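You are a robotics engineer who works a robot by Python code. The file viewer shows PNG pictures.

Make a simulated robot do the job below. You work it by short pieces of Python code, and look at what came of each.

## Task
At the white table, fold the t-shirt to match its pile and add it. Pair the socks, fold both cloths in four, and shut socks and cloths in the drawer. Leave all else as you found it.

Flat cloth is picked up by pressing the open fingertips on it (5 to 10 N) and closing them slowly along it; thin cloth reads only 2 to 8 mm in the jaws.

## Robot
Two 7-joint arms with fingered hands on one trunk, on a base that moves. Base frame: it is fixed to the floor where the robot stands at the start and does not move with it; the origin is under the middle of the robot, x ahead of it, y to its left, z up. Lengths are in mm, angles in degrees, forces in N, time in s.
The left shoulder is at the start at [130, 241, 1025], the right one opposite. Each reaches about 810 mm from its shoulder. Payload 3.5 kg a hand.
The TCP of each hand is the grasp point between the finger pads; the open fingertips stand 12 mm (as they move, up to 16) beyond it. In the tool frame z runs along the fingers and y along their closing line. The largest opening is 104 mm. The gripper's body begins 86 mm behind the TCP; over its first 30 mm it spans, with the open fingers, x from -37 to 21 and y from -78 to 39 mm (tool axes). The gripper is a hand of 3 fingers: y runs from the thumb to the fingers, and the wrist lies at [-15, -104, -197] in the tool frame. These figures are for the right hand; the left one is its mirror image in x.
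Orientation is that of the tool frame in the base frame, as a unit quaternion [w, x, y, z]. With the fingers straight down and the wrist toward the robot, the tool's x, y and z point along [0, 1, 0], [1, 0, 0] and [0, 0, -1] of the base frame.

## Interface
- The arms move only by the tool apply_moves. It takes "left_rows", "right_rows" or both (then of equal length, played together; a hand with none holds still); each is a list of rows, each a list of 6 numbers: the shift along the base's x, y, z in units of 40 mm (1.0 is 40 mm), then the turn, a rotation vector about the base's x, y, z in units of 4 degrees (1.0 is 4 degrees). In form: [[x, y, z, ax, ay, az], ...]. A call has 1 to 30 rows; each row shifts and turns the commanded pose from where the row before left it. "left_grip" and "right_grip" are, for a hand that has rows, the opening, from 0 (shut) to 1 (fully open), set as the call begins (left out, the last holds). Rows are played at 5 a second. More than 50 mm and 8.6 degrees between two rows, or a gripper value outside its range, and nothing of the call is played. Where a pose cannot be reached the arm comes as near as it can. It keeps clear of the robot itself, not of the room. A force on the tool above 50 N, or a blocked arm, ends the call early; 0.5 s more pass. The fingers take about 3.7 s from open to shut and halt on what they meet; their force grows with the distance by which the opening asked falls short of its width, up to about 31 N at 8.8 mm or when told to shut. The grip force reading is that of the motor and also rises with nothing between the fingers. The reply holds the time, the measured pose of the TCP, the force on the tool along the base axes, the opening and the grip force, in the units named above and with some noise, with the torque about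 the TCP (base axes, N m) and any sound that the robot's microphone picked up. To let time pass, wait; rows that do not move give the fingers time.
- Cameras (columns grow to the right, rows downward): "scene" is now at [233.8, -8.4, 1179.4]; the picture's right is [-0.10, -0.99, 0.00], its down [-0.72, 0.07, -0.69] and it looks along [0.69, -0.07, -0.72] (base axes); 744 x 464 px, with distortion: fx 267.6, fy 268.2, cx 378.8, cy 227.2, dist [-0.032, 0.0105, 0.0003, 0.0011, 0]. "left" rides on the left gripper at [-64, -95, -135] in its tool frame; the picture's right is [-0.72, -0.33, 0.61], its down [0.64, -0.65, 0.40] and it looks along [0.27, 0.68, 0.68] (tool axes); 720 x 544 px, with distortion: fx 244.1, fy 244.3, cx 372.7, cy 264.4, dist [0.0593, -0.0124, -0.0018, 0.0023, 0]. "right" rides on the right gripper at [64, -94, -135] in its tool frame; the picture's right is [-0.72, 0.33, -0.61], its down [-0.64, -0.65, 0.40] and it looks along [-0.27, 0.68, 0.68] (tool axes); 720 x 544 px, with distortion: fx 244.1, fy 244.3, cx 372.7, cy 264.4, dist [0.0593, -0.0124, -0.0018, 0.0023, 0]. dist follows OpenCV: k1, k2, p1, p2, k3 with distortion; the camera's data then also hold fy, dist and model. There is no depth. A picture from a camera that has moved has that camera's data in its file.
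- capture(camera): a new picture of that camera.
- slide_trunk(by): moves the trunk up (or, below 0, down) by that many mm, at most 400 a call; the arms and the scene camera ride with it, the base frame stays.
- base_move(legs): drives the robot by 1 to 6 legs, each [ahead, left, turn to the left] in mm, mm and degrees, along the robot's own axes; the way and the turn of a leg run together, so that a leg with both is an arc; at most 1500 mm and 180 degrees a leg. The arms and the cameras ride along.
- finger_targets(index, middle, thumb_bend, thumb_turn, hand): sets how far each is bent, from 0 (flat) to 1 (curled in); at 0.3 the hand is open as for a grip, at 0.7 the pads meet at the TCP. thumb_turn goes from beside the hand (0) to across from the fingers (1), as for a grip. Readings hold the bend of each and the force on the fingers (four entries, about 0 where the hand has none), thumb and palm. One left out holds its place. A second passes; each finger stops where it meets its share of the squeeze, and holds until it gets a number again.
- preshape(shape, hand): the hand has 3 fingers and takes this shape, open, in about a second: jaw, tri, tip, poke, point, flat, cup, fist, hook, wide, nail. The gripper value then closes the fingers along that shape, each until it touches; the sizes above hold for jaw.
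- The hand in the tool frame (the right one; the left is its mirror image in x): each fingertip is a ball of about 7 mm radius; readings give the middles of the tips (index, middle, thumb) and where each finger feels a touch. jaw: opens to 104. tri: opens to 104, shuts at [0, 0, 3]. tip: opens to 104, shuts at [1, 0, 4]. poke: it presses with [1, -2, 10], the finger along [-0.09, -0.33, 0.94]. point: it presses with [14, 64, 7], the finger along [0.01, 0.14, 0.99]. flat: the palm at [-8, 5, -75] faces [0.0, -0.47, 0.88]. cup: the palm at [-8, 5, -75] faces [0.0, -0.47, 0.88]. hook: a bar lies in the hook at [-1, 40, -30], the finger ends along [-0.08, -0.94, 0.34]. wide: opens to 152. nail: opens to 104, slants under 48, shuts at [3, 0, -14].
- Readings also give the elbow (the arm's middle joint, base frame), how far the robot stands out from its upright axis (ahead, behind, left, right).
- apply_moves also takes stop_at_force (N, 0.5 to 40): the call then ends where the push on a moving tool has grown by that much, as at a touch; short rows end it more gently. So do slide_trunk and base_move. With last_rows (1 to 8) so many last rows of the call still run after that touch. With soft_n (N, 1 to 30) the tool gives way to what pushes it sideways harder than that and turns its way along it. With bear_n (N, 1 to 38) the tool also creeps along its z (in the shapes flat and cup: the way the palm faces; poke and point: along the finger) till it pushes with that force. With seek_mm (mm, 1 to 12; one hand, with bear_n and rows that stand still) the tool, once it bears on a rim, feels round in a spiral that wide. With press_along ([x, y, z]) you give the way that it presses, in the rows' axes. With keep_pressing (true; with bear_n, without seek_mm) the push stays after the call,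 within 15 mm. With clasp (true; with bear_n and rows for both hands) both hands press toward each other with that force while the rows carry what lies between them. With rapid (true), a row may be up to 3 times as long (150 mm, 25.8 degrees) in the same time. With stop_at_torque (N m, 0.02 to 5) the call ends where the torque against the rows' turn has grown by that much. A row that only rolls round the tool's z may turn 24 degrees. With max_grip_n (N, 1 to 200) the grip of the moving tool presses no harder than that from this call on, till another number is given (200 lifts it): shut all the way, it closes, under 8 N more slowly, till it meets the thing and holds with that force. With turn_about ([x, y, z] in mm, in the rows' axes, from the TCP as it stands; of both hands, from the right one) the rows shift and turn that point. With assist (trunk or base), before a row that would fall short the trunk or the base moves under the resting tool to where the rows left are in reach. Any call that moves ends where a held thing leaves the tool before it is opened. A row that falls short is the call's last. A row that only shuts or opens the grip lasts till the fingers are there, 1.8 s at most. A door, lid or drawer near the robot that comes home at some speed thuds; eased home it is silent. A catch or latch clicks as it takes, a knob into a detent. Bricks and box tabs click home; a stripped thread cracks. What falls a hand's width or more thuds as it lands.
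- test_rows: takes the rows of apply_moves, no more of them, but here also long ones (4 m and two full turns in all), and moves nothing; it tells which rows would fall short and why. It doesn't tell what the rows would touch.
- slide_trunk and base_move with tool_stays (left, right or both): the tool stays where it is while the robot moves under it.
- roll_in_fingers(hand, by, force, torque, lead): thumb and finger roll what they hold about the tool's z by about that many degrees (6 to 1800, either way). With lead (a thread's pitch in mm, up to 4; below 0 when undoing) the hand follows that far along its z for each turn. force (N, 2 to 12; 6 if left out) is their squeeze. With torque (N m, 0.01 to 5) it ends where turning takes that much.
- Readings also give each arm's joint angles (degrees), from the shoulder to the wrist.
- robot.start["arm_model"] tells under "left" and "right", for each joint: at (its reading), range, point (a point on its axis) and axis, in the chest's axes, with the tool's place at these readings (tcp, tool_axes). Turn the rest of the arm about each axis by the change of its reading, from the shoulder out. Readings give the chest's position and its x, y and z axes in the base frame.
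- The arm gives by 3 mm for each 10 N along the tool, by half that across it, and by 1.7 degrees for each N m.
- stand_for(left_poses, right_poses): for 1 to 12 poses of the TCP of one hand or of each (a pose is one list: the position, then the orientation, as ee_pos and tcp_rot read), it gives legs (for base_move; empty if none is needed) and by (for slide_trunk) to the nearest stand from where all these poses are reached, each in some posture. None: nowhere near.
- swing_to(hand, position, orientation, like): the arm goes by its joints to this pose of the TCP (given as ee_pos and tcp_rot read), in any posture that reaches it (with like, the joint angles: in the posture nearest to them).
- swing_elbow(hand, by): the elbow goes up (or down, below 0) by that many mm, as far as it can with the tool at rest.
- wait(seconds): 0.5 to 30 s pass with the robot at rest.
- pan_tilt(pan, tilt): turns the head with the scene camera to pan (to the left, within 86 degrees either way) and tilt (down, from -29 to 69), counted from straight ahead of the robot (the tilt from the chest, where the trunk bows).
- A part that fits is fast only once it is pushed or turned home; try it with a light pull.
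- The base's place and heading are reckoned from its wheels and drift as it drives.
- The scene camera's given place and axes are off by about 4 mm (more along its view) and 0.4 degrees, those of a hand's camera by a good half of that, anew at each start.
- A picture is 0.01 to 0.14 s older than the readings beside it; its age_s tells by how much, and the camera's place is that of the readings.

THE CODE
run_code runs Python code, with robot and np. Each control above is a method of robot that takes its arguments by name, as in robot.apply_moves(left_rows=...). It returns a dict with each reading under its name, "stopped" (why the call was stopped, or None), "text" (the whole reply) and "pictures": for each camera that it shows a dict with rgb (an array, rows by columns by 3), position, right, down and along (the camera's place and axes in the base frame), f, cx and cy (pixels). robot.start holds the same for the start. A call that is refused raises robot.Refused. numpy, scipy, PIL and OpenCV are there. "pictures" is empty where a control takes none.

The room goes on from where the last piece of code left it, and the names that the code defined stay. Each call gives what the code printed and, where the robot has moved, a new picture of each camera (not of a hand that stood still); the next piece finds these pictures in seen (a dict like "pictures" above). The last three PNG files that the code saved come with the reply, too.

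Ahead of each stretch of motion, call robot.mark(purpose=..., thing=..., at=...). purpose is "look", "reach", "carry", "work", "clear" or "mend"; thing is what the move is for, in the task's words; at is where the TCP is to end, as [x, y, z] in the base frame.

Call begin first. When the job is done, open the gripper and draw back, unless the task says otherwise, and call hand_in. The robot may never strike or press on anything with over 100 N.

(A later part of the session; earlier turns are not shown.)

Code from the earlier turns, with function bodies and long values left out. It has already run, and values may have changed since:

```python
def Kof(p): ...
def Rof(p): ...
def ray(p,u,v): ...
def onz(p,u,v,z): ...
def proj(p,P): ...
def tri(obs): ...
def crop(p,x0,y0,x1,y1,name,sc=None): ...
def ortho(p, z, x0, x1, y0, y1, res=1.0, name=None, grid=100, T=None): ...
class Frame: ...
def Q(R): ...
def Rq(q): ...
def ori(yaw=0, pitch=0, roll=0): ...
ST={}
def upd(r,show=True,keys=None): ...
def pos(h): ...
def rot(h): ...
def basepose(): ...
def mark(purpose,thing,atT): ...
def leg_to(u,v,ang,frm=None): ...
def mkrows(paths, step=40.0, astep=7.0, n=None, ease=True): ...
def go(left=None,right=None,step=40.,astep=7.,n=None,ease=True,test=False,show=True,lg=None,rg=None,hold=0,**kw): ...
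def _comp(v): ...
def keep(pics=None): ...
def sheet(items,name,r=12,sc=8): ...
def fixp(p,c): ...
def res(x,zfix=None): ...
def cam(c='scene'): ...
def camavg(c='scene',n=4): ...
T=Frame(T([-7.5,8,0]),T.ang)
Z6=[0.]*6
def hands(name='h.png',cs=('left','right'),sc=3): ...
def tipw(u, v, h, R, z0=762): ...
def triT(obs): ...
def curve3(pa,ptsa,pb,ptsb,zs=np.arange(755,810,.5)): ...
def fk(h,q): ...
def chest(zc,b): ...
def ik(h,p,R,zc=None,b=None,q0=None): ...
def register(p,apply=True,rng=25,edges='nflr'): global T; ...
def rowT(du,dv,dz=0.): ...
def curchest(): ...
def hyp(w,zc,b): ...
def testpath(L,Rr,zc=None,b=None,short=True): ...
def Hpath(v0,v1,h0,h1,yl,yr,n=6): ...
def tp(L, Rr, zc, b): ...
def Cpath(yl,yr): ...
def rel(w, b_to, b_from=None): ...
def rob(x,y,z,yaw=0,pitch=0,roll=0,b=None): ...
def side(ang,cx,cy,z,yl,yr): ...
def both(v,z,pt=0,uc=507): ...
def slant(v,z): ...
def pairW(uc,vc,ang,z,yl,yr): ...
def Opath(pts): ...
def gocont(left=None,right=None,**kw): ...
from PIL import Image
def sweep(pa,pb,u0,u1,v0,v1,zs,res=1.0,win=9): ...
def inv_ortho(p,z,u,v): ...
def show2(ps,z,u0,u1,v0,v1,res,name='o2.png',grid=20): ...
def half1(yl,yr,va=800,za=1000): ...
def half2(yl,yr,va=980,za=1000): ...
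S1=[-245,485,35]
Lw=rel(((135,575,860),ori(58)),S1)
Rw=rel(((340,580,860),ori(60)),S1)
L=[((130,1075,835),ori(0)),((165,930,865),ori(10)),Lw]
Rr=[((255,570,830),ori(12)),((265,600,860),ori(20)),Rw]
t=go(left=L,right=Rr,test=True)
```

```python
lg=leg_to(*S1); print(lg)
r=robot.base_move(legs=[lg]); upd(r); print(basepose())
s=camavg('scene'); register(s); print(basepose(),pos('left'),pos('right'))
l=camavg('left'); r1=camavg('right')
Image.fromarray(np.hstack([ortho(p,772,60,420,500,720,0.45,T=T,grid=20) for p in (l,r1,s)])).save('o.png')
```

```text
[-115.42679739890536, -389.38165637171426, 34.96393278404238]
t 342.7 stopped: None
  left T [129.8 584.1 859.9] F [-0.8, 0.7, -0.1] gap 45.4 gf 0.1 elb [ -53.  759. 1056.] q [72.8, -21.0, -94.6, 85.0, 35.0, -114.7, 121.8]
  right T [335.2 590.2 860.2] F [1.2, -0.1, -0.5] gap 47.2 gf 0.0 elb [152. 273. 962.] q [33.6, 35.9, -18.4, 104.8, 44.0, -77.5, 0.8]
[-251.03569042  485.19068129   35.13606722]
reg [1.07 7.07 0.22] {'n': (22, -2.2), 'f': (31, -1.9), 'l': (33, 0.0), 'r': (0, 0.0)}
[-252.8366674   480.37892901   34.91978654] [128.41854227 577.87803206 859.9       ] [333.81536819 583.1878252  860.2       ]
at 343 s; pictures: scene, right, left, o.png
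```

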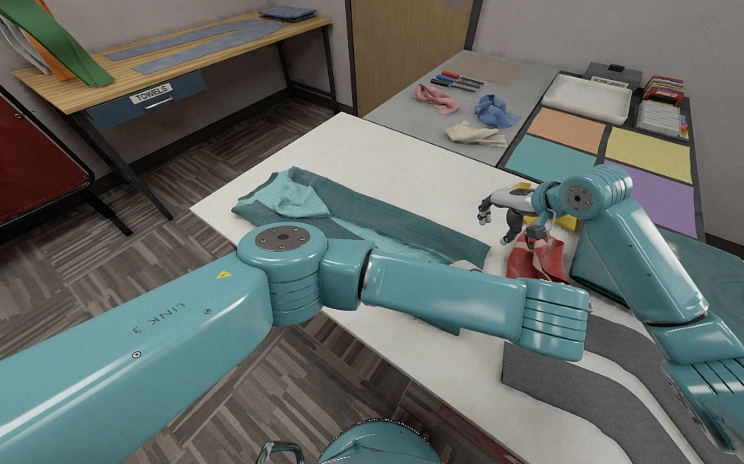

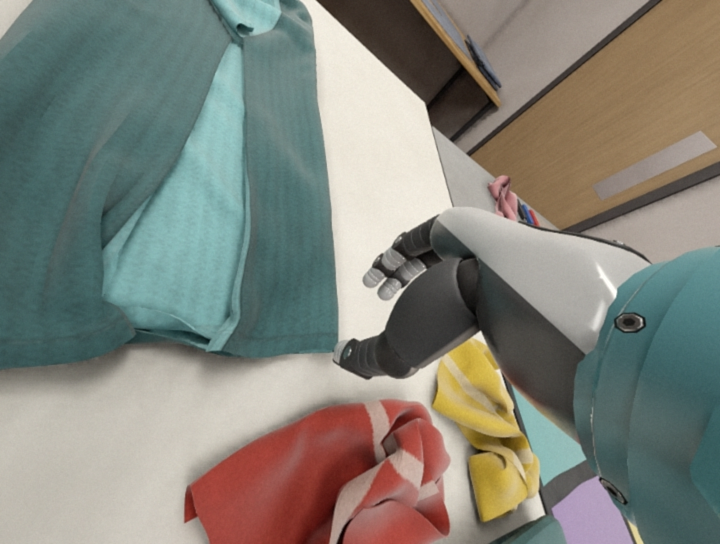

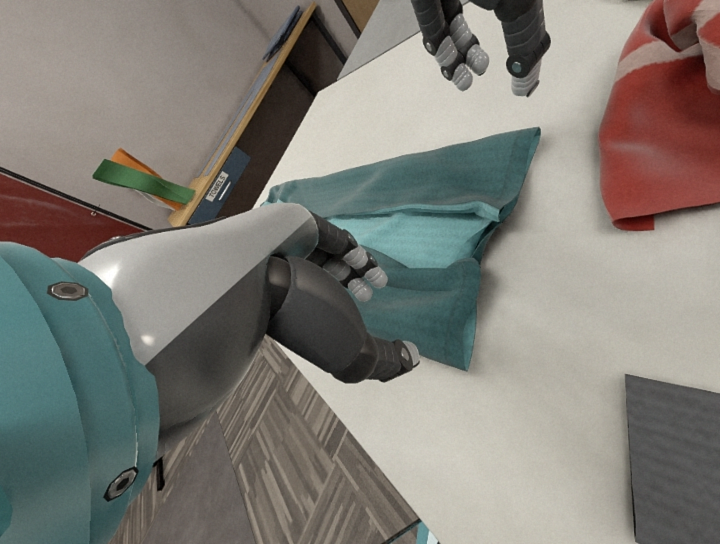

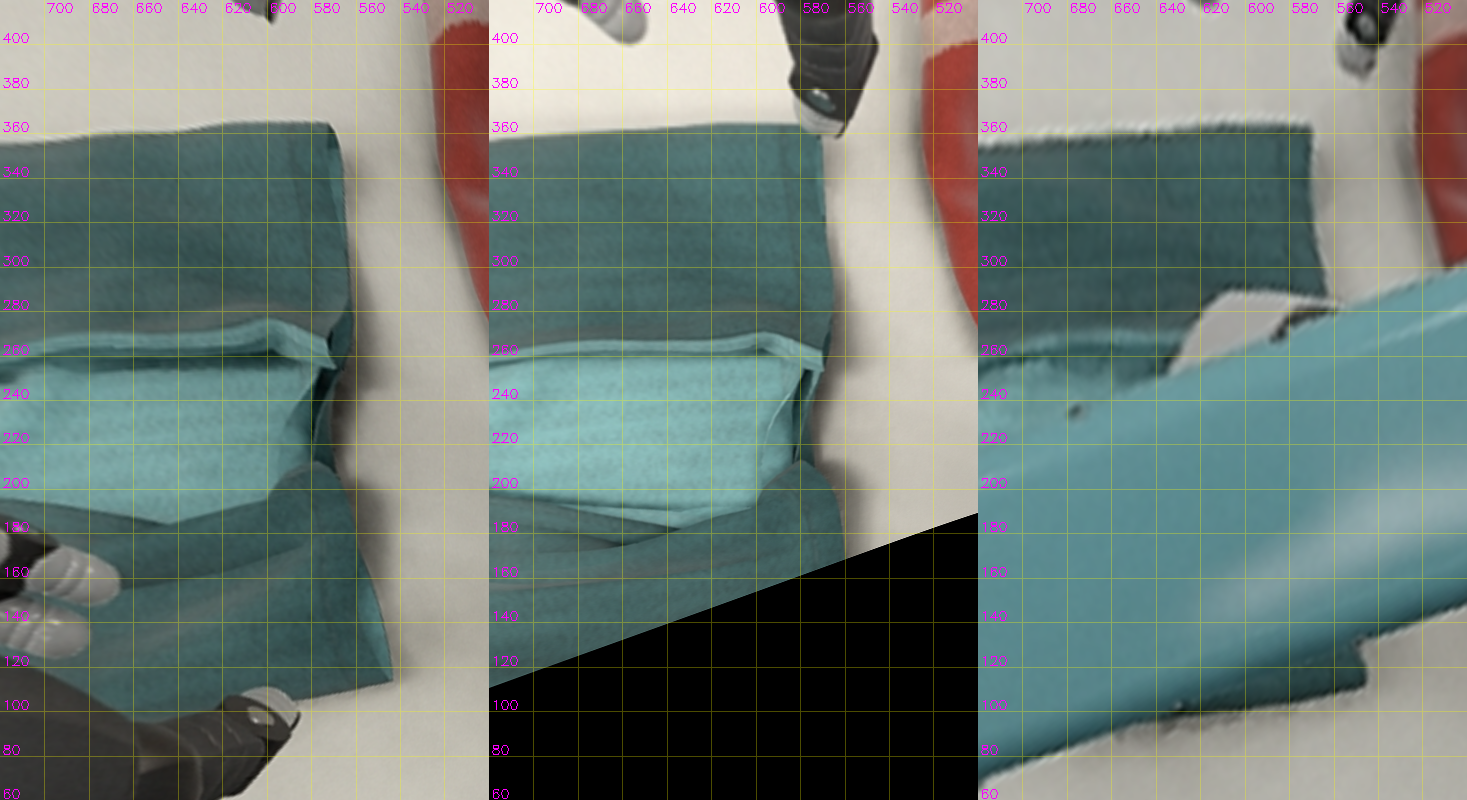

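```python
L=[((136,580,820),ori(57)),((136,580,781),ori(57))]; Rr=[((334,600,820),ori(68)),((334,603,781),ori(68))]
L2=[((143,592,773),ori(57)),((130,720,900),ori(57)),((118,850,1030),ori(57))]; R2=[((339,616,773),ori(68)),((329,740,900),ori(66)),((319,866,1030),ori(62))]
t=go(left=L+L2,right=Rr+R2,test=True)
if 'every row is in reach' in t['text']:
    mark('reach','t-shirt',Rr[-1][0])
    r=go(left=L,right=Rr,lg=0.42,rg=0.42,step=25)
    r=robot.apply_moves(left_rows=[Z6]*4,right_rows=[Z6]*4,bear_n=6); upd(r)
    hands()
```

```text
TEST 14 every row is in reach
left fingertips at the last pose, as now bent (base frame): [[512.0, 383.0, 1026.0], [496.0, 387.0, 1026.0], [490.0, 325.0, 1027.0]]
right fingertips at the last pose, as now bent (base frame): [[684.0, 462.0, 1026.0], [701.0, 459.0, 1027.0], [679.0, 399.0, 1027.0]]
t 343.9 stopped: None
  left T [135.9 579.7 781.5] F [-0.8, 1.1, 0.4] gap 44.6 gf 0.2 elb [ -82.  735. 1002.] q [59.2, -20.5, -95.8, 74.6, 19.1, -106.3, 114.8]
  right T [333.5 602.8 780.7] F [0.8, 0.0, -0.1] gap 44.6 gf 0.1 elb [137. 281. 946.] q [31.9, 31.8, -23.0, 91.3, 46.0, -65.0, -13.6]
  > left joints allow a turn about the tool's z of: [110.0, 0.0]
  > right joints allow a turn about the tool's z of: [40.0, -90.0]
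t 345.3 stopped: None
  left T [136.  579.7 775.8] F [-0.5, 1.1, 4.5] gap 43.2 gf 0.1 elb [ -84.  735. 1000.] q [58.7, -20.5, -96.4, 73.8, 18.5, -105.4, 115.0]
  right T [334.1 603.5 774.7] F [0.9, -1.0, 5.1] gap 44.6 gf 0.1 elb [135. 283. 945.] q [31.6, 31.4, -23.1, 90.3, 45.8, -63.8, -14.2]
  > left_mean force: [-0.75, 1.11, 2.03]
  > right_mean force: [1.0, -0.32, 2.59]
  > left joints allow a turn about the tool's z of: [110.0, 0.0]
  > right joints allow a turn about the tool's z of: [30.0, -80.0]
at 345 s; pictures: scene, right, left, h.png
```

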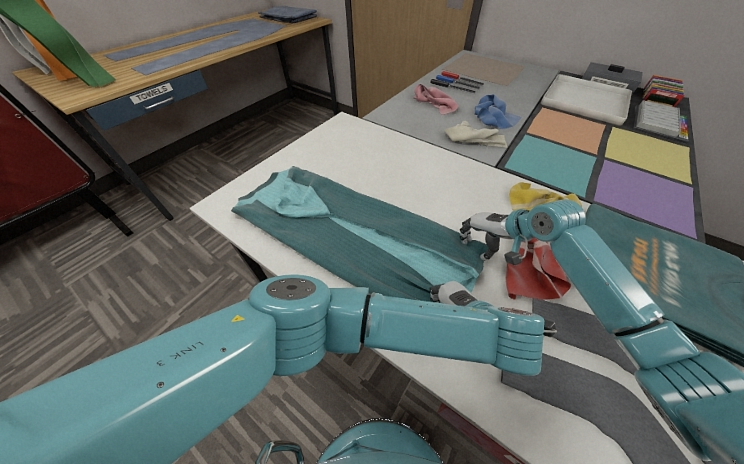

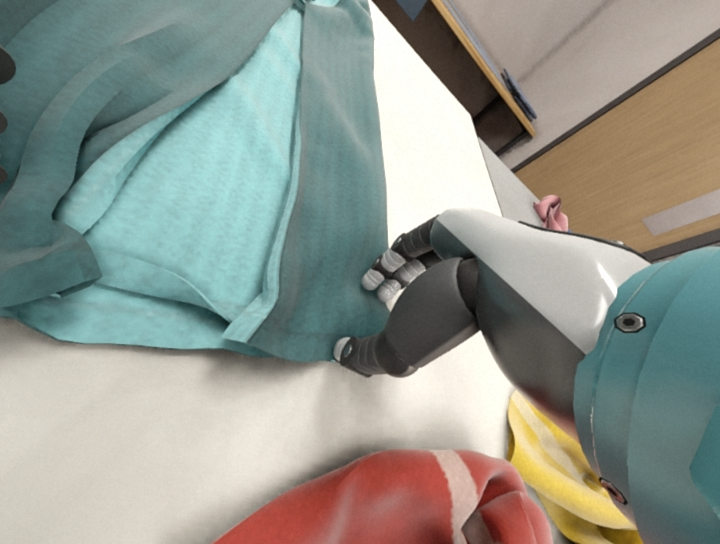

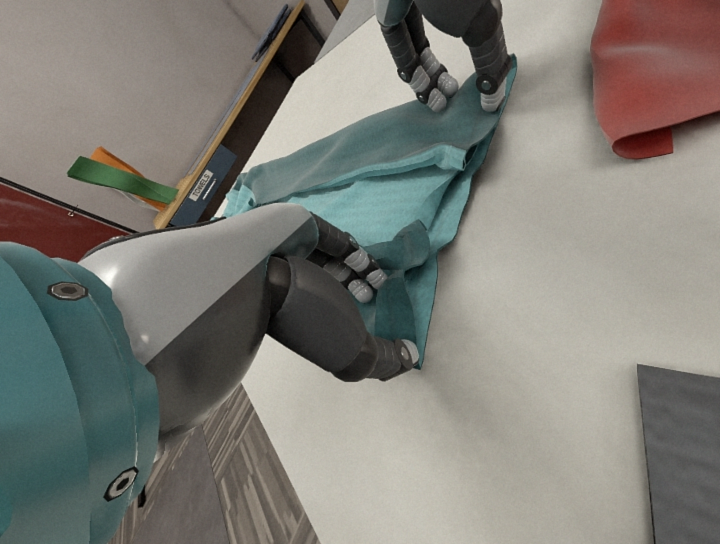

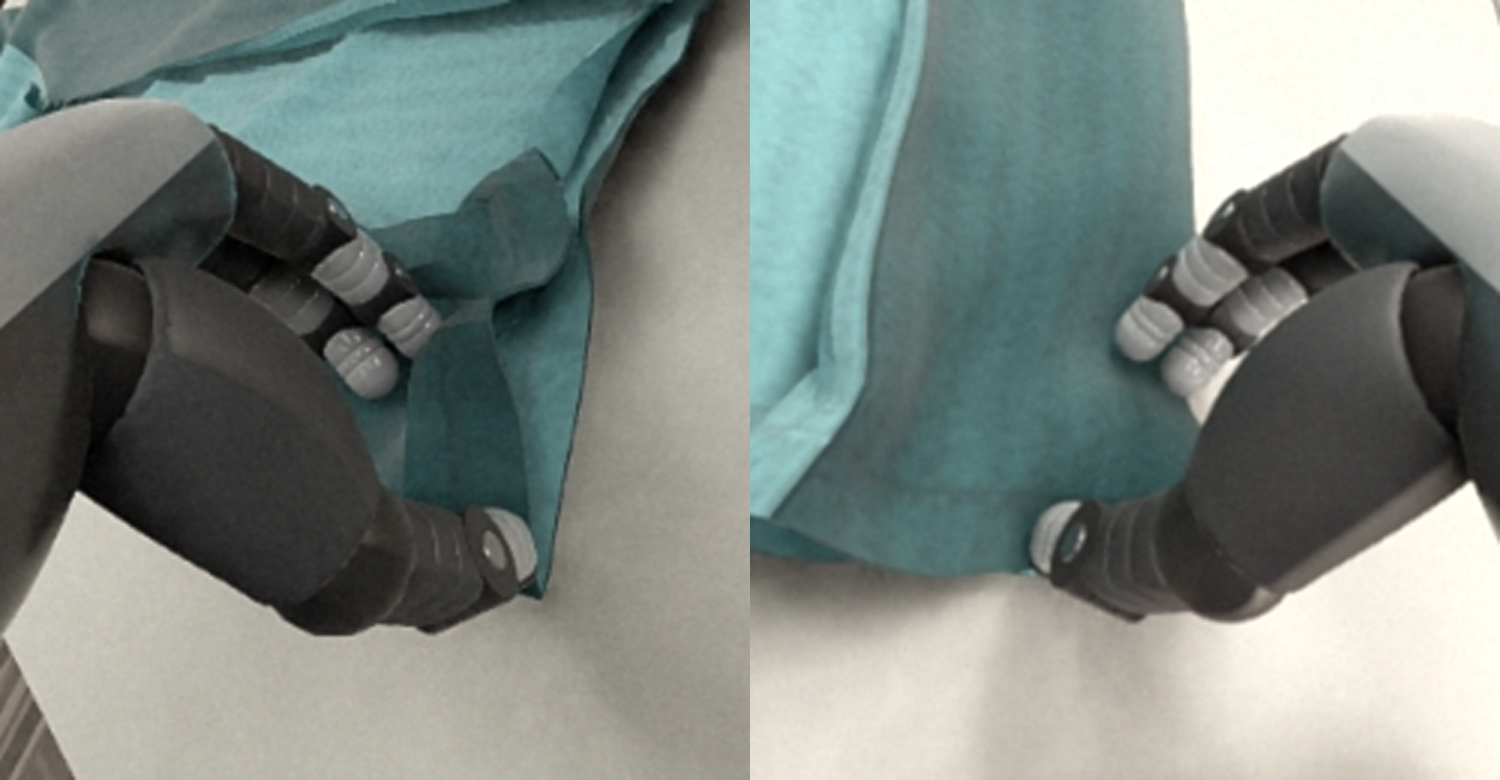

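```python
def dirv(yaw): return np.array([np.cos(np.radians(yaw)),np.sin(np.radians(yaw))])
def closerows(yaw,sh,n=10,m=7):
    d=dirv(yaw)*sh/m
    return [rowT(d[0],d[1])]*m+[Z6]*(n-m)
r=robot.apply_moves(left_rows=closerows(57,12),right_rows=closerows(68,12),bear_n=6,left_grip=0,right_grip=0,max_grip_n=16); upd(r)
print(ST['left_fingertips'],ST['right_fingertips']); hands()
```

```text
t 348.1 stopped: None
  left T [142.9 590.3 775.3] F [-0.7, 1.1, 4.1] gap 0.0 gf 15.5 elb [ -84.  741. 1001.] q [59.4, -19.5, -95.5, 73.3, 18.8, -104.1, 113.8]
  right T [338.6 615.2 775.6] F [0.1, 0.8, 5.8] gap 0.0 gf 14.6 elb [139. 294. 946.] q [33.7, 29.9, -23.9, 87.9, 45.3, -63.7, -14.5]
  > left_mean force: [-0.53, 1.9, 5.49]
  > right_mean force: [0.64, 0.02, 6.53]
  > left joints allow a turn about the tool's z of: [100.0, 0.0]
  > right joints allow a turn about the tool's z of: [30.0, -80.0]
[[-5.2, -0.3, 2.9], [9.7, 3.2, 3.2], [0.2, -15.1, 3.9]] [[6.3, 4.8, 4.0], [-10.8, 1.2, 4.6], [-0.2, -14.1, 3.8]]
at 348 s; pictures: scene, right, left, h.png
```

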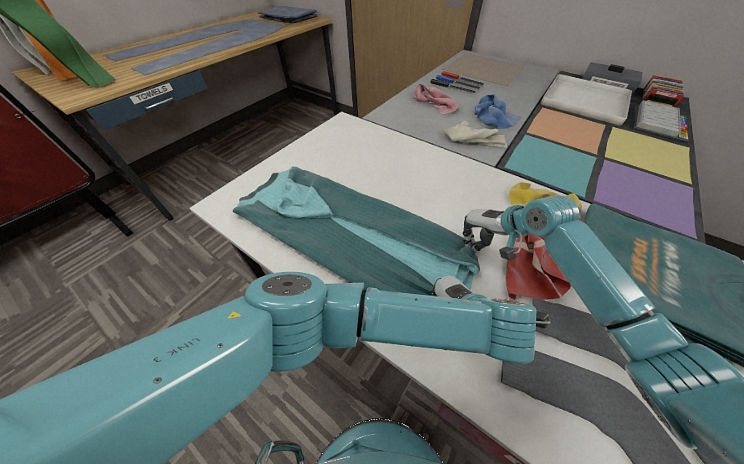

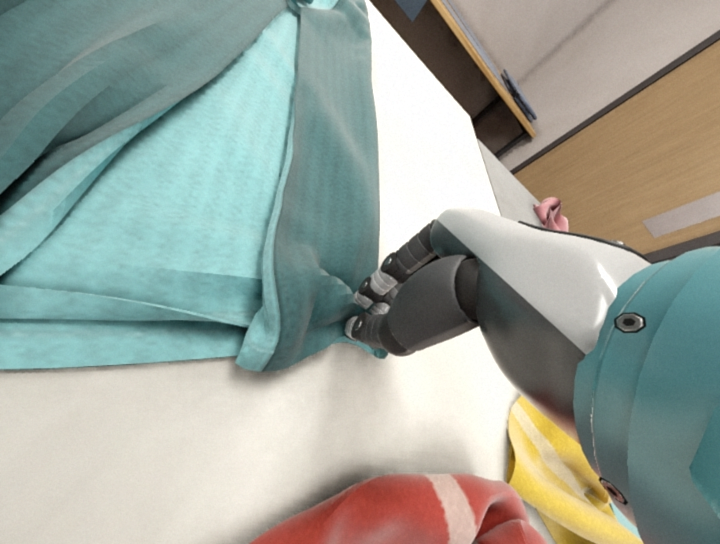

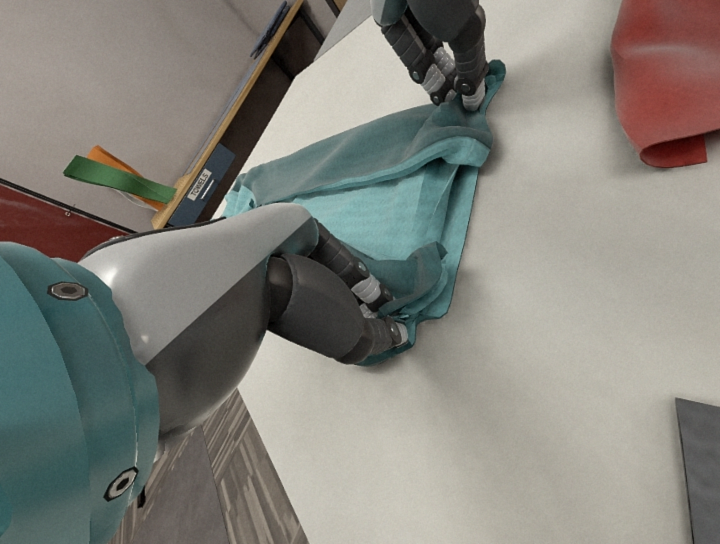

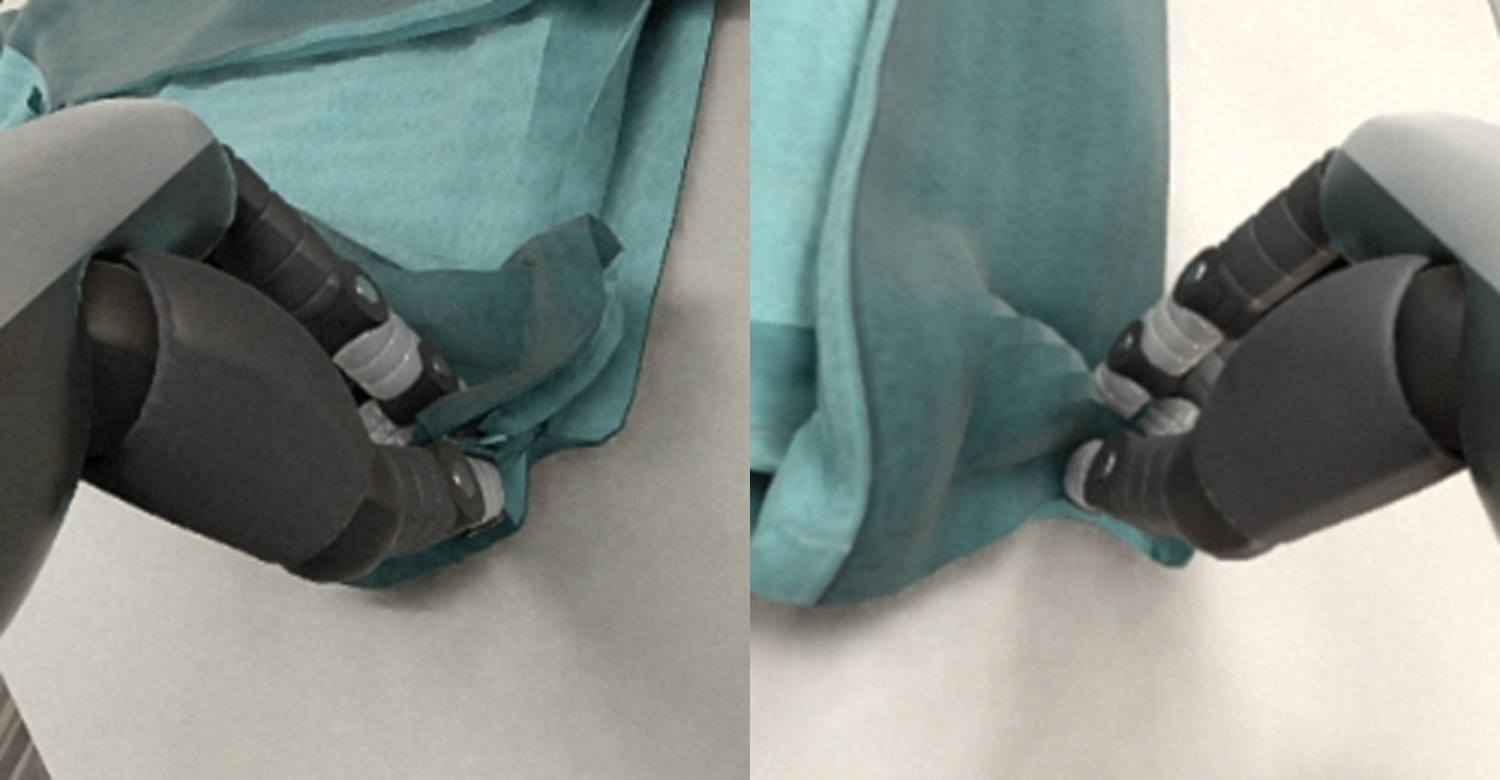

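```python
s=camavg('scene'); ortho(s,772,0,480,480,1380,0.64,'o.png',T=T,grid=50)
L2=[((141,612,805),ori(57)),((132,725,915),ori(57)),((121,850,1035),ori(57))]; R2=[((338,634,803),ori(68)),((329,742,910),ori(66)),((318,864,1025),ori(62))]
t=go(left=L2,right=R2,test=True)
if 'every row is in reach' in t['text']:
    mark('work','t-shirt',R2[-1][0])
    r=go(left=L2,right=R2,step=28)
    print(ST['left_fingertips'],ST['right_fingertips'])
```

```text
TEST 12 every row is in reach
left fingertips at the last pose, as now bent (base frame): [[507.0, 354.0, 1030.0], [492.0, 361.0, 1030.0], [497.0, 341.0, 1029.0]]
right fingertips at the last pose, as now bent (base frame): [[683.0, 432.0, 1017.0], [696.0, 429.0, 1017.0], [683.0, 416.0, 1019.0]]
t 352.3 stopped: None
  left T [ 121.1  849.7 1033. ] F [-0.6, 0.6, -1.0] gap 0.0 gf 15.9 elb [-152.  964. 1225.] q [108.0, 23.5, -90.7, 107.9, 63.6, -99.9, 103.0]
  right T [ 318.   862.6 1021.2] F [0.1, -0.3, -0.2] gap 0.0 gf 16.0 elb [ 168.  528. 1121.] q [83.2, -3.5, -36.5, 49.6, 34.7, -78.6, 5.2]
  > left joints allow a turn about the tool's z of: [190.0, -80.0]
  > right joints allow a turn about the tool's z of: [50.0, -30.0]
[[-8.4, -1.5, 2.6], [10.3, 3.3, 2.6], [0.2, -15.1, 3.9]] [[2.1, 3.5, 4.0], [-12.1, 3.0, 3.5], [-1.6, -12.1, 2.7]]
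at 352 s; pictures: scene, right, left, o.png
```

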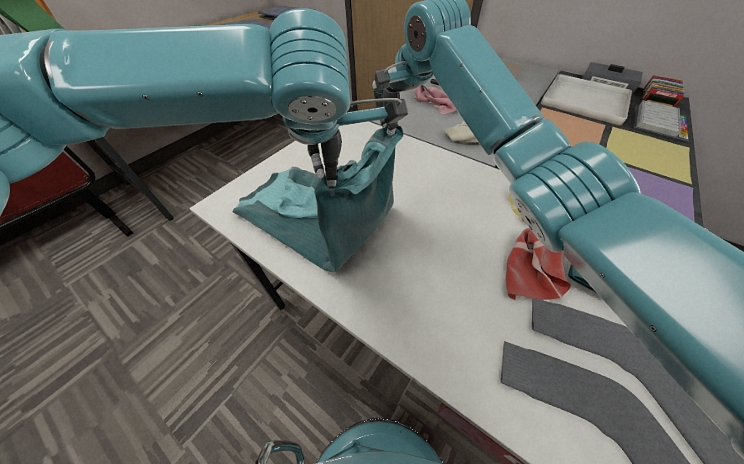

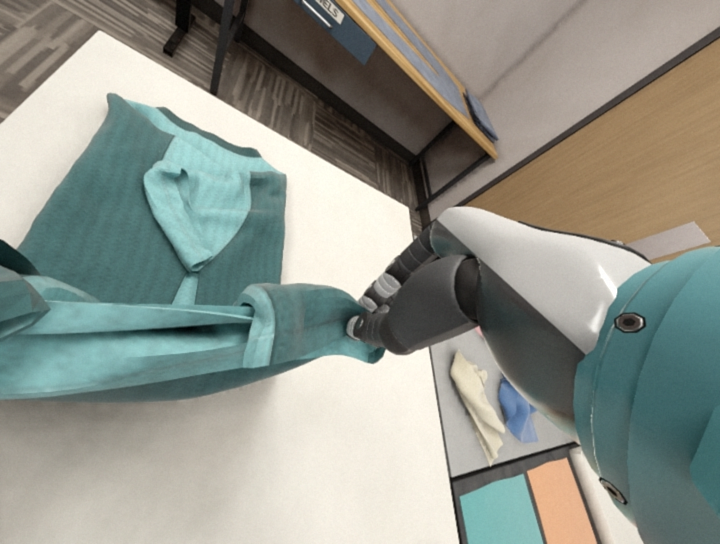

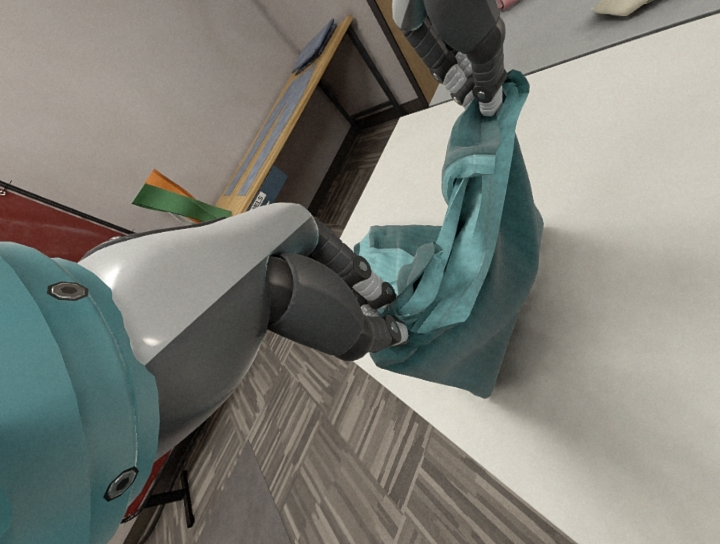

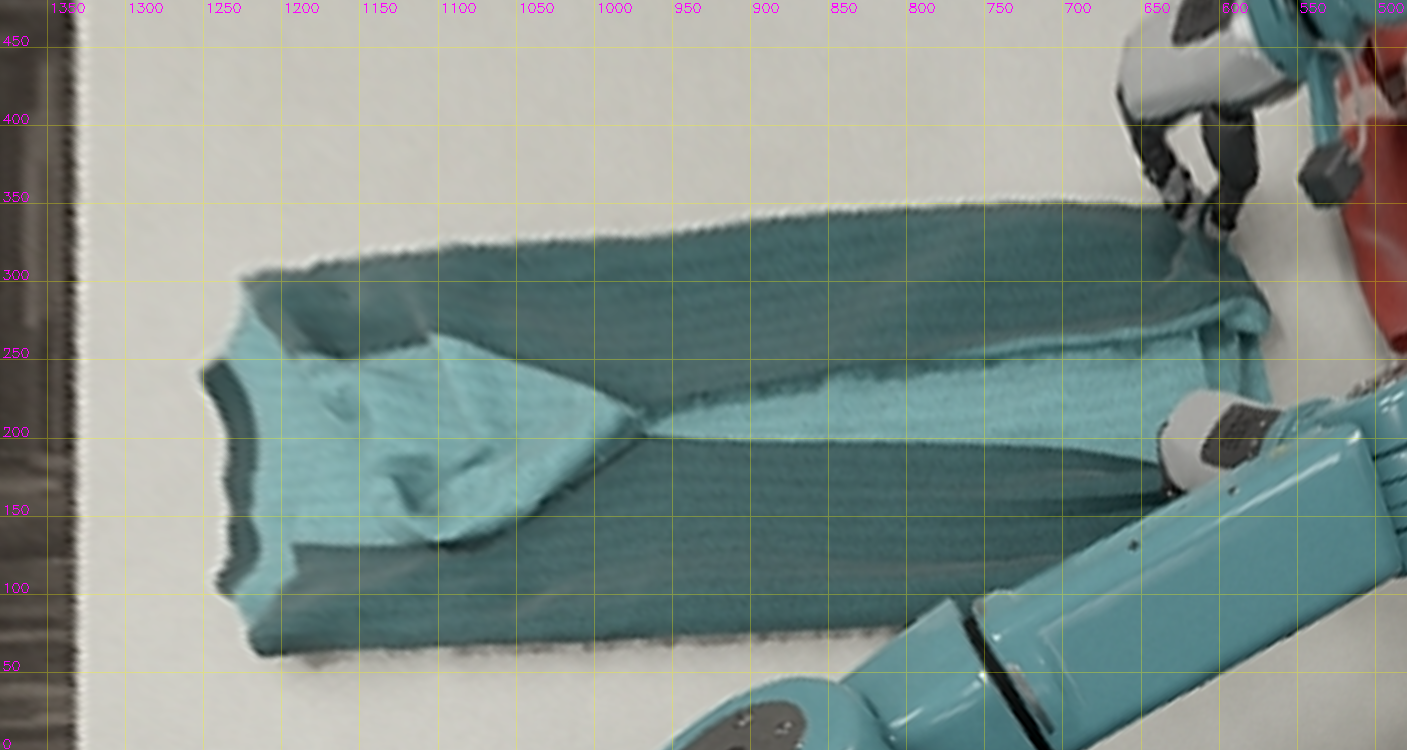

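```python
b=basepose()
Lp=[((118,905,1033),ori(57)),((108,1040,925),ori(57,-5)),((95,1190,795),ori(57,-12)),((92,1215,775),ori(60))]
Rp=[((315,918,1021),ori(62)),((303,1045,920),ori(60,-5)),((289,1190,795),ori(58,-8)),((287,1220,775),ori(55))]
res=tp(Lp,Rp,1180,[-243,820,35]); print(res)
if not res:
    mark('work','t-shirt',(315,918,1021))
    r=robot.base_move(legs=[leg_to(b[0]-3,b[1]+55,b[2])]); upd(r)
    r=robot.base_move(legs=[leg_to(-243,820,35)],tool_stays='both'); upd(r); print(basepose())
    s=camavg('scene'); register(s); print(basepose(),pos('left'),pos('right'))
    l=camavg('left'); r1=camavg('right')
    Image.fromarray(np.hstack([ortho(p,772,0,420,850,1360,0.7,T=T,grid=50) for p in (r1,s)])).save('o.png')
```

```text
[]
t 354.1 stopped: None
  left T [ 117.6  904.7 1032.4] F [-0.3, 0.7, -0.5] gap 0.0 gf 15.8 elb [-154. 1018. 1225.] q [108.0, 23.4, -90.7, 107.9, 63.6, -99.9, 103.1]
  right T [ 314.5  917.6 1020.5] F [0.9, -0.2, -1.0] gap 0.0 gf 16.2 elb [ 164.  583. 1120.] q [83.1, -3.4, -36.5, 49.8, 34.7, -78.6, 5.3]
t 360.3 stopped: None
  left T [ 117.5  901.  1032.6] F [-0.4, 0.9, -0.8] gap 0.0 gf 16.1 elb [ -23. 1093. 1228.] q [109.1, -21.8, -85.9, 94.1, 73.4, -116.0, 132.1]
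  right T [ 314.3  913.9 1020.9] F [0.2, 0.1, -0.6] gap 0.0 gf 16.3 elb [ 212.  636. 1015.] q [52.3, 35.0, -14.8, 115.5, 53.8, -103.7, 9.9]
[-241.39026749  815.47216966   35.21978654]
reg [-2.72 -1.41  0.12] {'n': (23, -0.0), 'f': (0, 0.0), 'l': (20, 0.0), 'r': (0, 0.0)}
[-238.37414471  818.09421571   35.10080298] [ 120.68737238  902.84400595 1032.6       ] [ 317.52068435  915.39698556 1020.9       ]
at 360 s; pictures: scene, right, left, o.png
```

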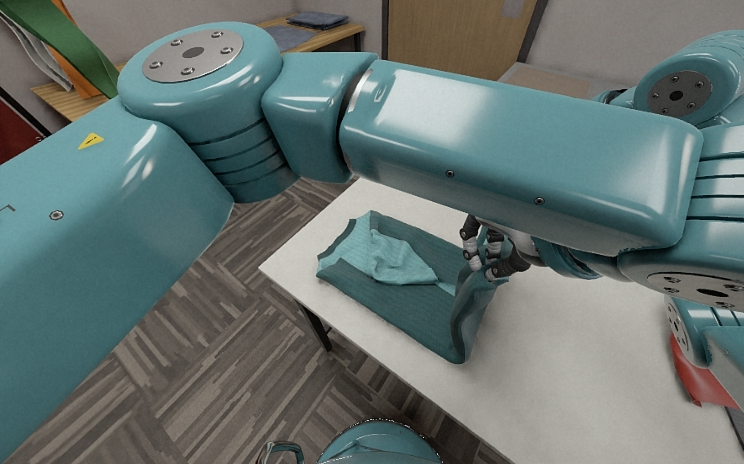

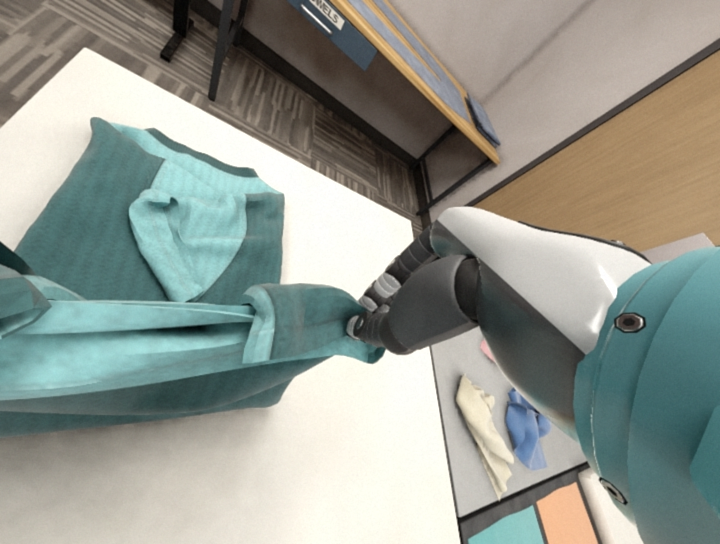

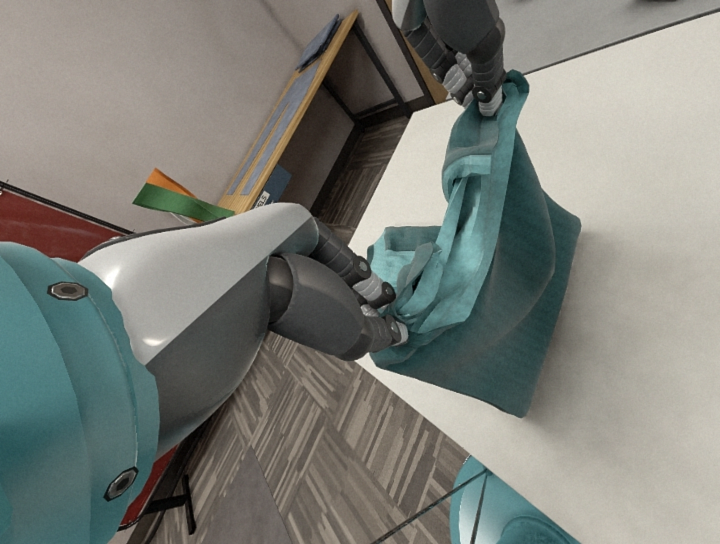

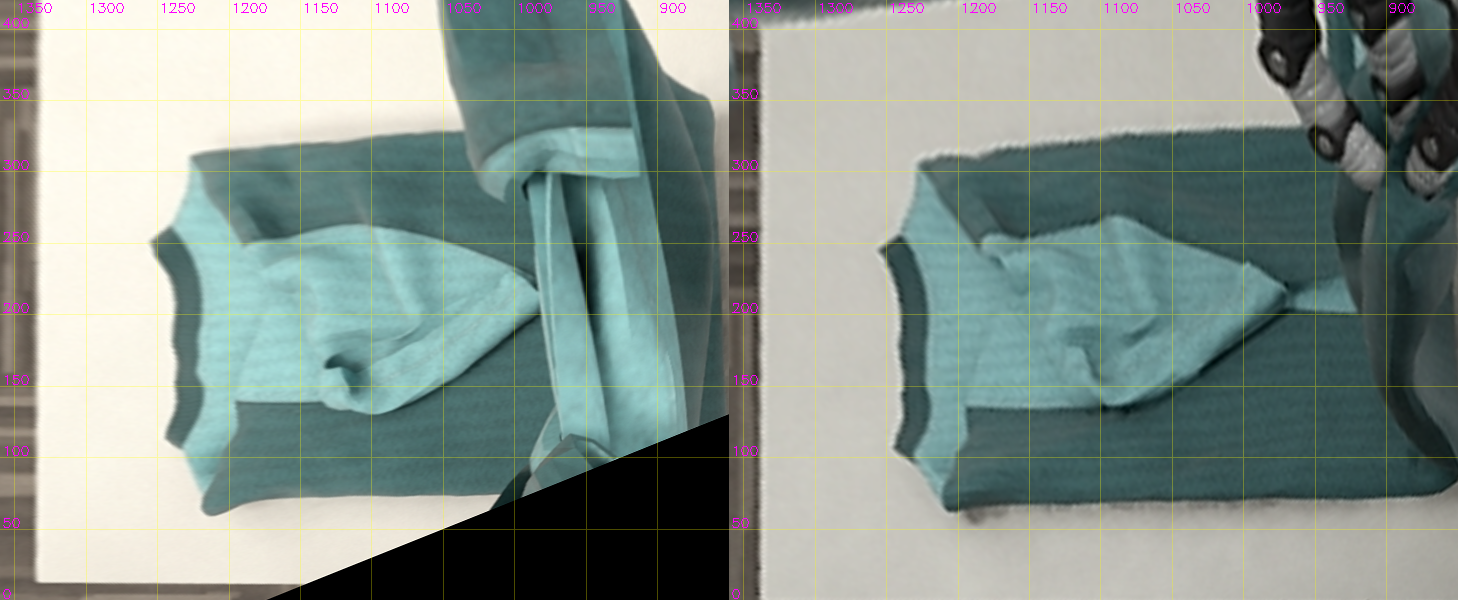

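```python
L=[((116,960,1010),ori(57,-3)),((107,1075,900),ori(57,-8)),((97,1180,797),ori(57,-12))]
Rr=[((312,970,1000),ori(61,-2)),((302,1080,893),ori(60,-5)),((292,1184,795),ori(58,-8))]
t=go(left=L,right=Rr,test=True)
if 'every row is in reach' in t['text']:
    mark('work','t-shirt',Rr[-1][0])
    r=go(left=L,right=Rr,step=28)
    s=camavg('scene'); l=camavg('left'); r1=camavg('right')
    Image.fromarray(np.hstack([ortho(p,780,0,420,850,1360,0.7,T=T,grid=50) for p in (r1,s)])).save('o.png'); hands()
```

```text
TEST 12 every row is in reach
left fingertips at the last pose, as now bent (base frame): [[384.0, 656.0, 794.0], [366.0, 665.0, 793.0], [372.0, 645.0, 796.0]]
right fingertips at the last pose, as now bent (base frame): [[559.0, 727.0, 791.0], [572.0, 723.0, 791.0], [558.0, 712.0, 794.0]]
t 364.1 stopped: None
  left T [  96.5 1180.   797.4] F [-0.2, -0.3, 1.5] gap 0.0 gf 16.5 elb [-141. 1302. 1132.] q [91.8, 24.3, -113.8, 102.4, 52.0, -74.0, 113.1]
  right T [ 291.2 1184.3  795. ] F [0.8, -0.3, 0.9] gap 0.0 gf 16.4 elb [ 146.  861. 1041.] q [67.8, -6.5, -50.4, 36.9, 33.2, -58.5, 12.1]
  > left joints allow a turn about the tool's z of: [60.0, -60.0]
  > right joints allow a turn about the tool's z of: [30.0, -20.0]
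at 365 s; pictures: scene, right, left, o.png, h.png
```

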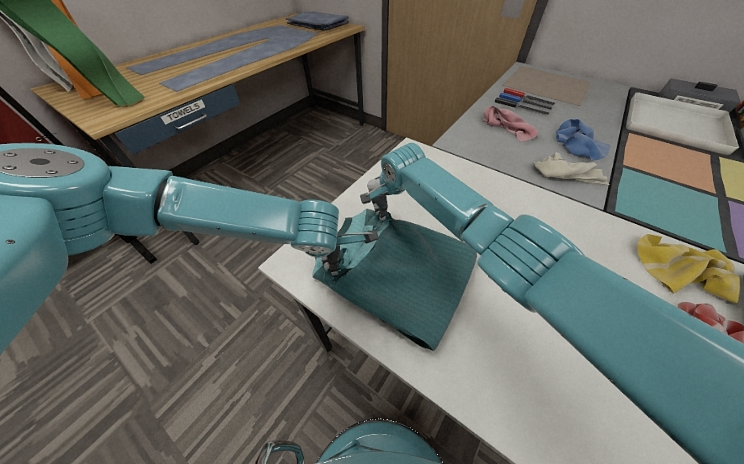

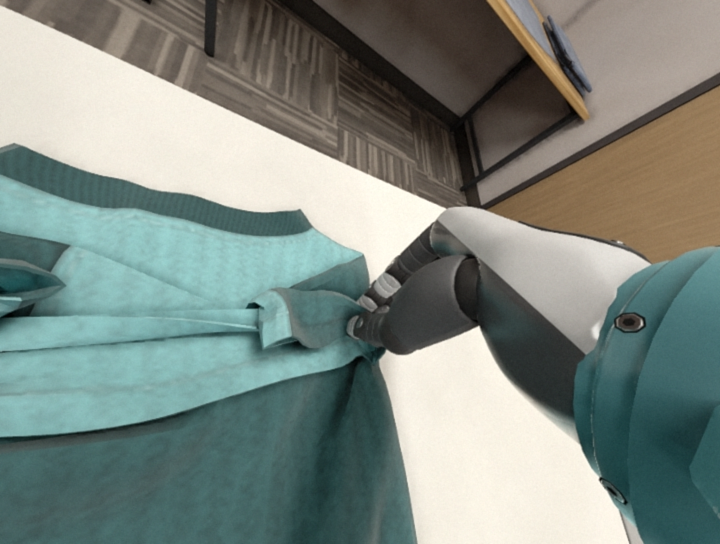

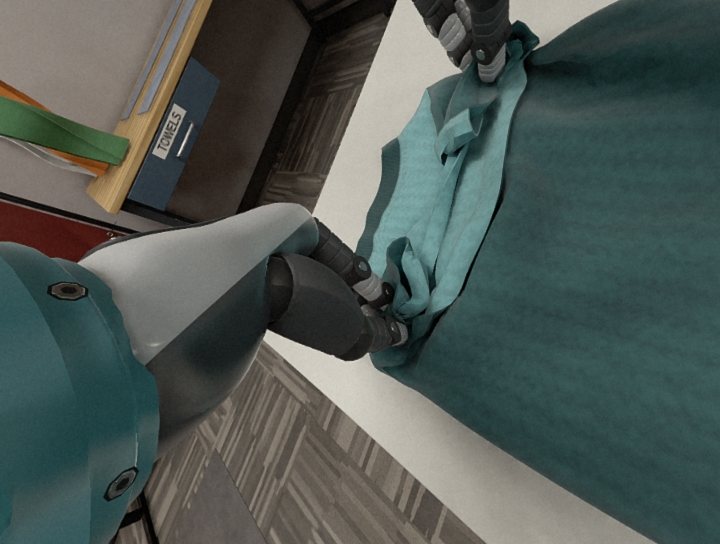

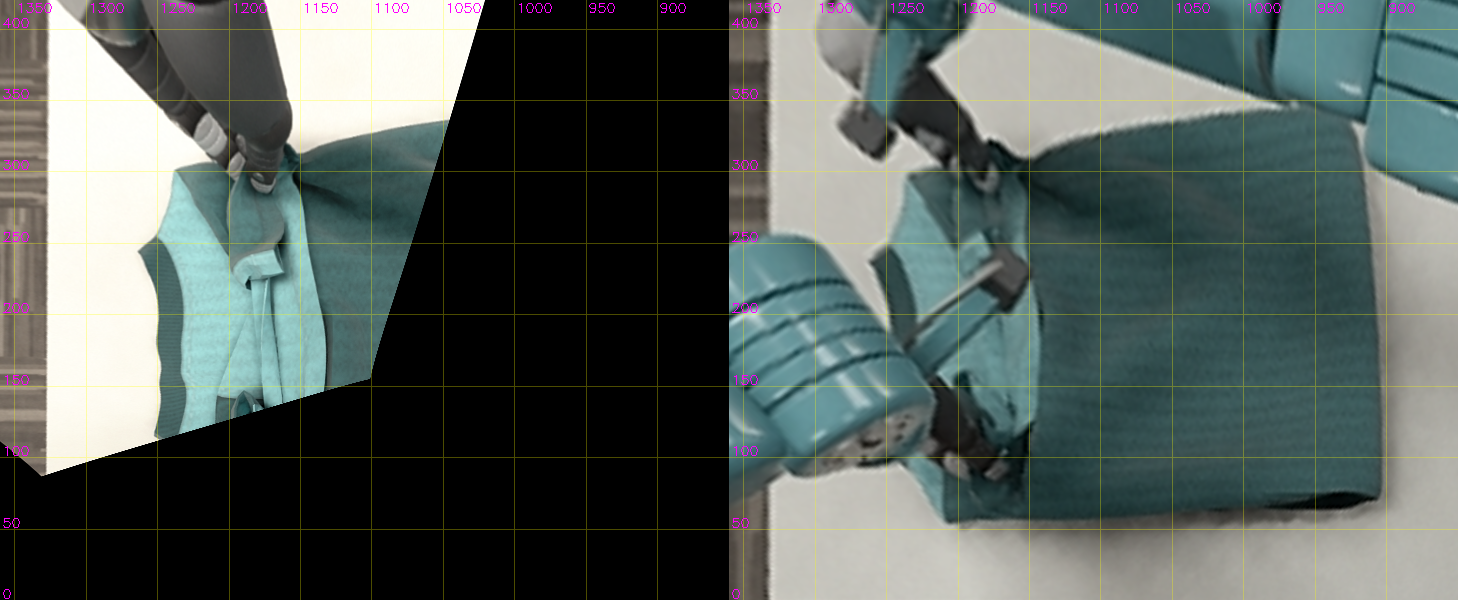

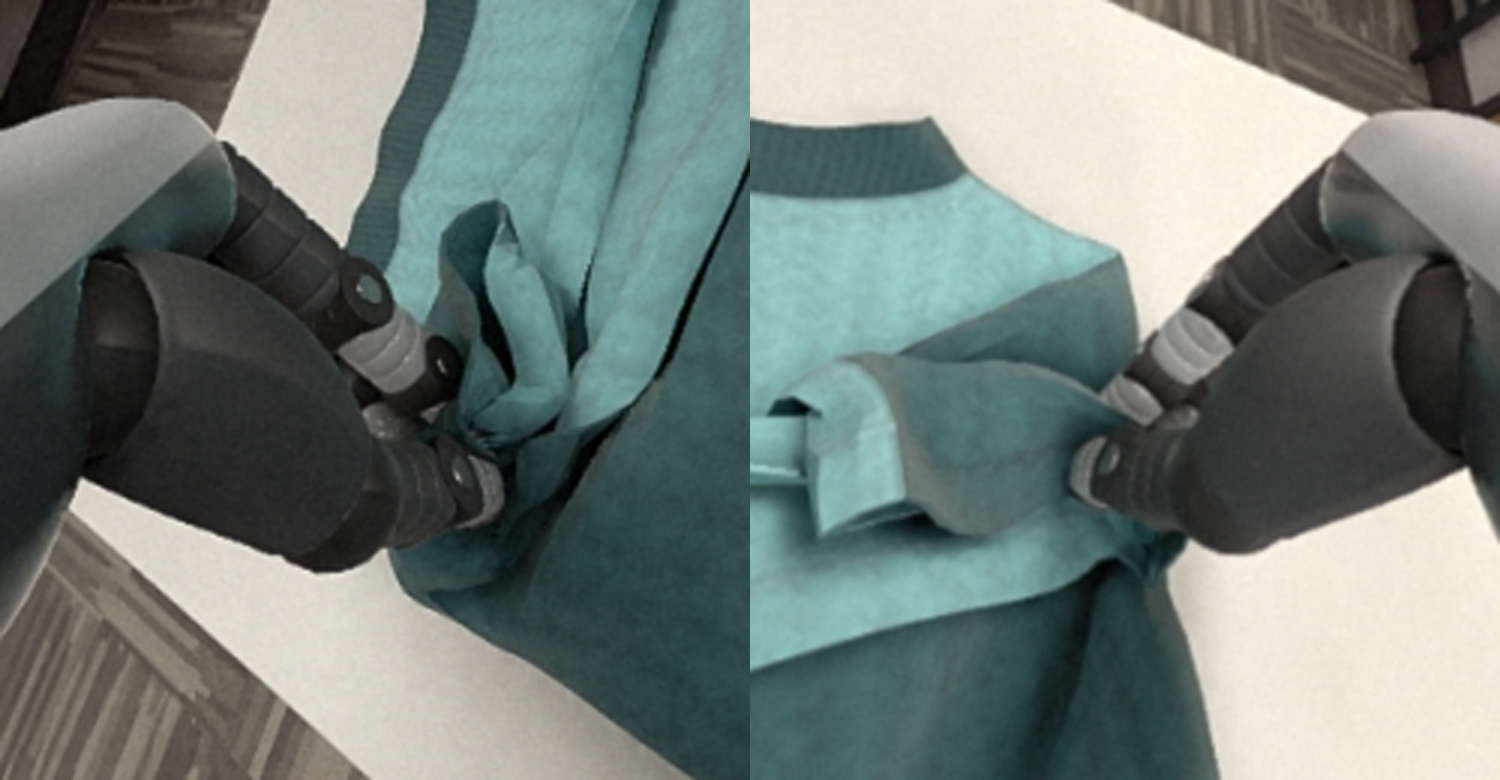

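```python
L=[((92,1184,795),ori(70,-8)),((86,1189,790),ori(82,-5)),((86,1189,780),ori(82,-5))]
Rr=[((288,1190,795),ori(64,-6)),((285,1198,790),ori(72,-5)),((285,1198,780),ori(72,-5))]
L2=[((85,1179,779),ori(82,-16)),((90,1120,850),ori(82,-10)),((100,1000,980),ori(80,0))]
R2=[((282,1188,779),ori(72,-16)),((288,1130,850),ori(72,-10)),((297,1012,980),ori(72,0))]
t=go(left=L+L2,right=Rr+R2,test=True)
for zc,b in [(1140,list(basepose())),(1180,[-238,870,35]),(1180,[-238,860,40])]:
    print(zc,b,tp(L+L2,Rr+R2,zc,b))
```

```text
TEST 15 right hand would fall short: row 6, 7 (row 6: the arm is stretched; short by 1.0 mm and 3.0 degrees; another posture of the arm reaches the last pose; with assist the robot looks for a place from which the rows are in reach)
left fingertips at the last pose, as now bent (base frame): [[443.0, 490.0, 977.0], [422.0, 491.0, 977.0], [436.0, 475.0, 976.0]]
right fingertips at the last pose, as now bent (base frame): [[616.0, 565.0, 976.0], [630.0, 564.0, 976.0], [618.0, 550.0, 977.0]]
1140 [np.float64(-238.37414470775516), np.float64(818.0942157069252), np.float64(35.10080297948201)] []
1180 [-238, 870, 35] []
1180 [-238, 860, 40] []
at 365 s; pictures: scene
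```

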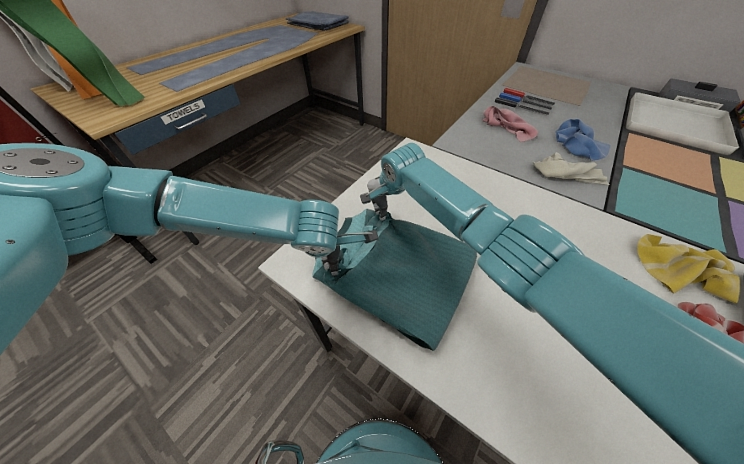

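```python
L=[((92,1185,795),ori(70,-8)),((86,1190,792),ori(82,-4))]
Rr=[((289,1191,794),ori(63,-5)),((285,1198,792),ori(68,-3))]
mark('reach','t-shirt',(285,1198,780))
r=gocont(left=L,right=Rr,n=8,ease=False,lg=0.47,rg=0.48)
hands('h0.png')
r=go(left=[((86,1190,783),None)],right=[((285,1198,783),None)],n=2,show=False)
r=robot.apply_moves(left_rows=[Z6]*4,right_rows=[Z6]*4,bear_n=7); upd(r)
print(ST['left_fingertips'],ST['right_fingertips']); print({k:v for k,v in ST.items() if 'touch' in k or 'finger' in k and 'force' in k})
hands()
```

```text
t 366.6 stopped: None
  left T [  86.4 1189.4  791.8] F [-1.0, 1.2, 0.8] gap 48.2 gf 0.1 elb [-122. 1282. 1112.] q [87.8, 19.1, -112.1, 99.8, 51.1, -90.8, 137.5]
  right T [ 285.4 1198.2  792.2] F [0.4, 0.1, -0.5] gap 50.0 gf 0.1 elb [ 160.  851. 1048.] q [70.8, -2.6, -66.4, 38.6, 50.5, -48.6, 6.2]
  > left joints allow a turn about the tool's z of: [260.0, -50.0]
  > right joints allow a turn about the tool's z of: [50.0, -10.0]
t 369.1 stopped: None
  left T [  85.5 1189.8  778.7] F [-0.8, 1.9, 3.3] gap 48.6 gf 0.0 elb [-122. 1280. 1104.] q [86.3, 18.8, -112.7, 98.3, 49.8, -89.6, 137.5]
  right T [ 285.1 1197.3  779.1] F [1.5, -0.1, 4.8] gap 50.4 gf 0.0 elb [ 156.  857. 1049.] q [71.4, -3.8, -70.1, 34.5, 54.5, -45.5, 5.0]
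  > left_mean force: [-0.72, 1.47, 2.31]
  > right_mean force: [1.05, -0.47, 3.43]
  > left joints allow a turn about the tool's z of: [110.0, -50.0]
  > right joints allow a turn about the tool's z of: [40.0, 0.0]
[[-5.4, 32.1, 4.3], [10.7, 30.7, 3.7], [-0.6, -32.2, 3.1]] [[6.3, 31.7, 4.1], [-10.6, 32.0, 4.5], [0.3, -32.7, 3.2]]
{'left_finger forces': [0.0, 0.1, 0.1, 0.0, 0.1, 0.1], 'right_finger forces': [0.0, 0.1, 0.0, 0.0, 0.0, 0.0]}
at 369 s; pictures: scene, right, left, h0.png, h.png
```

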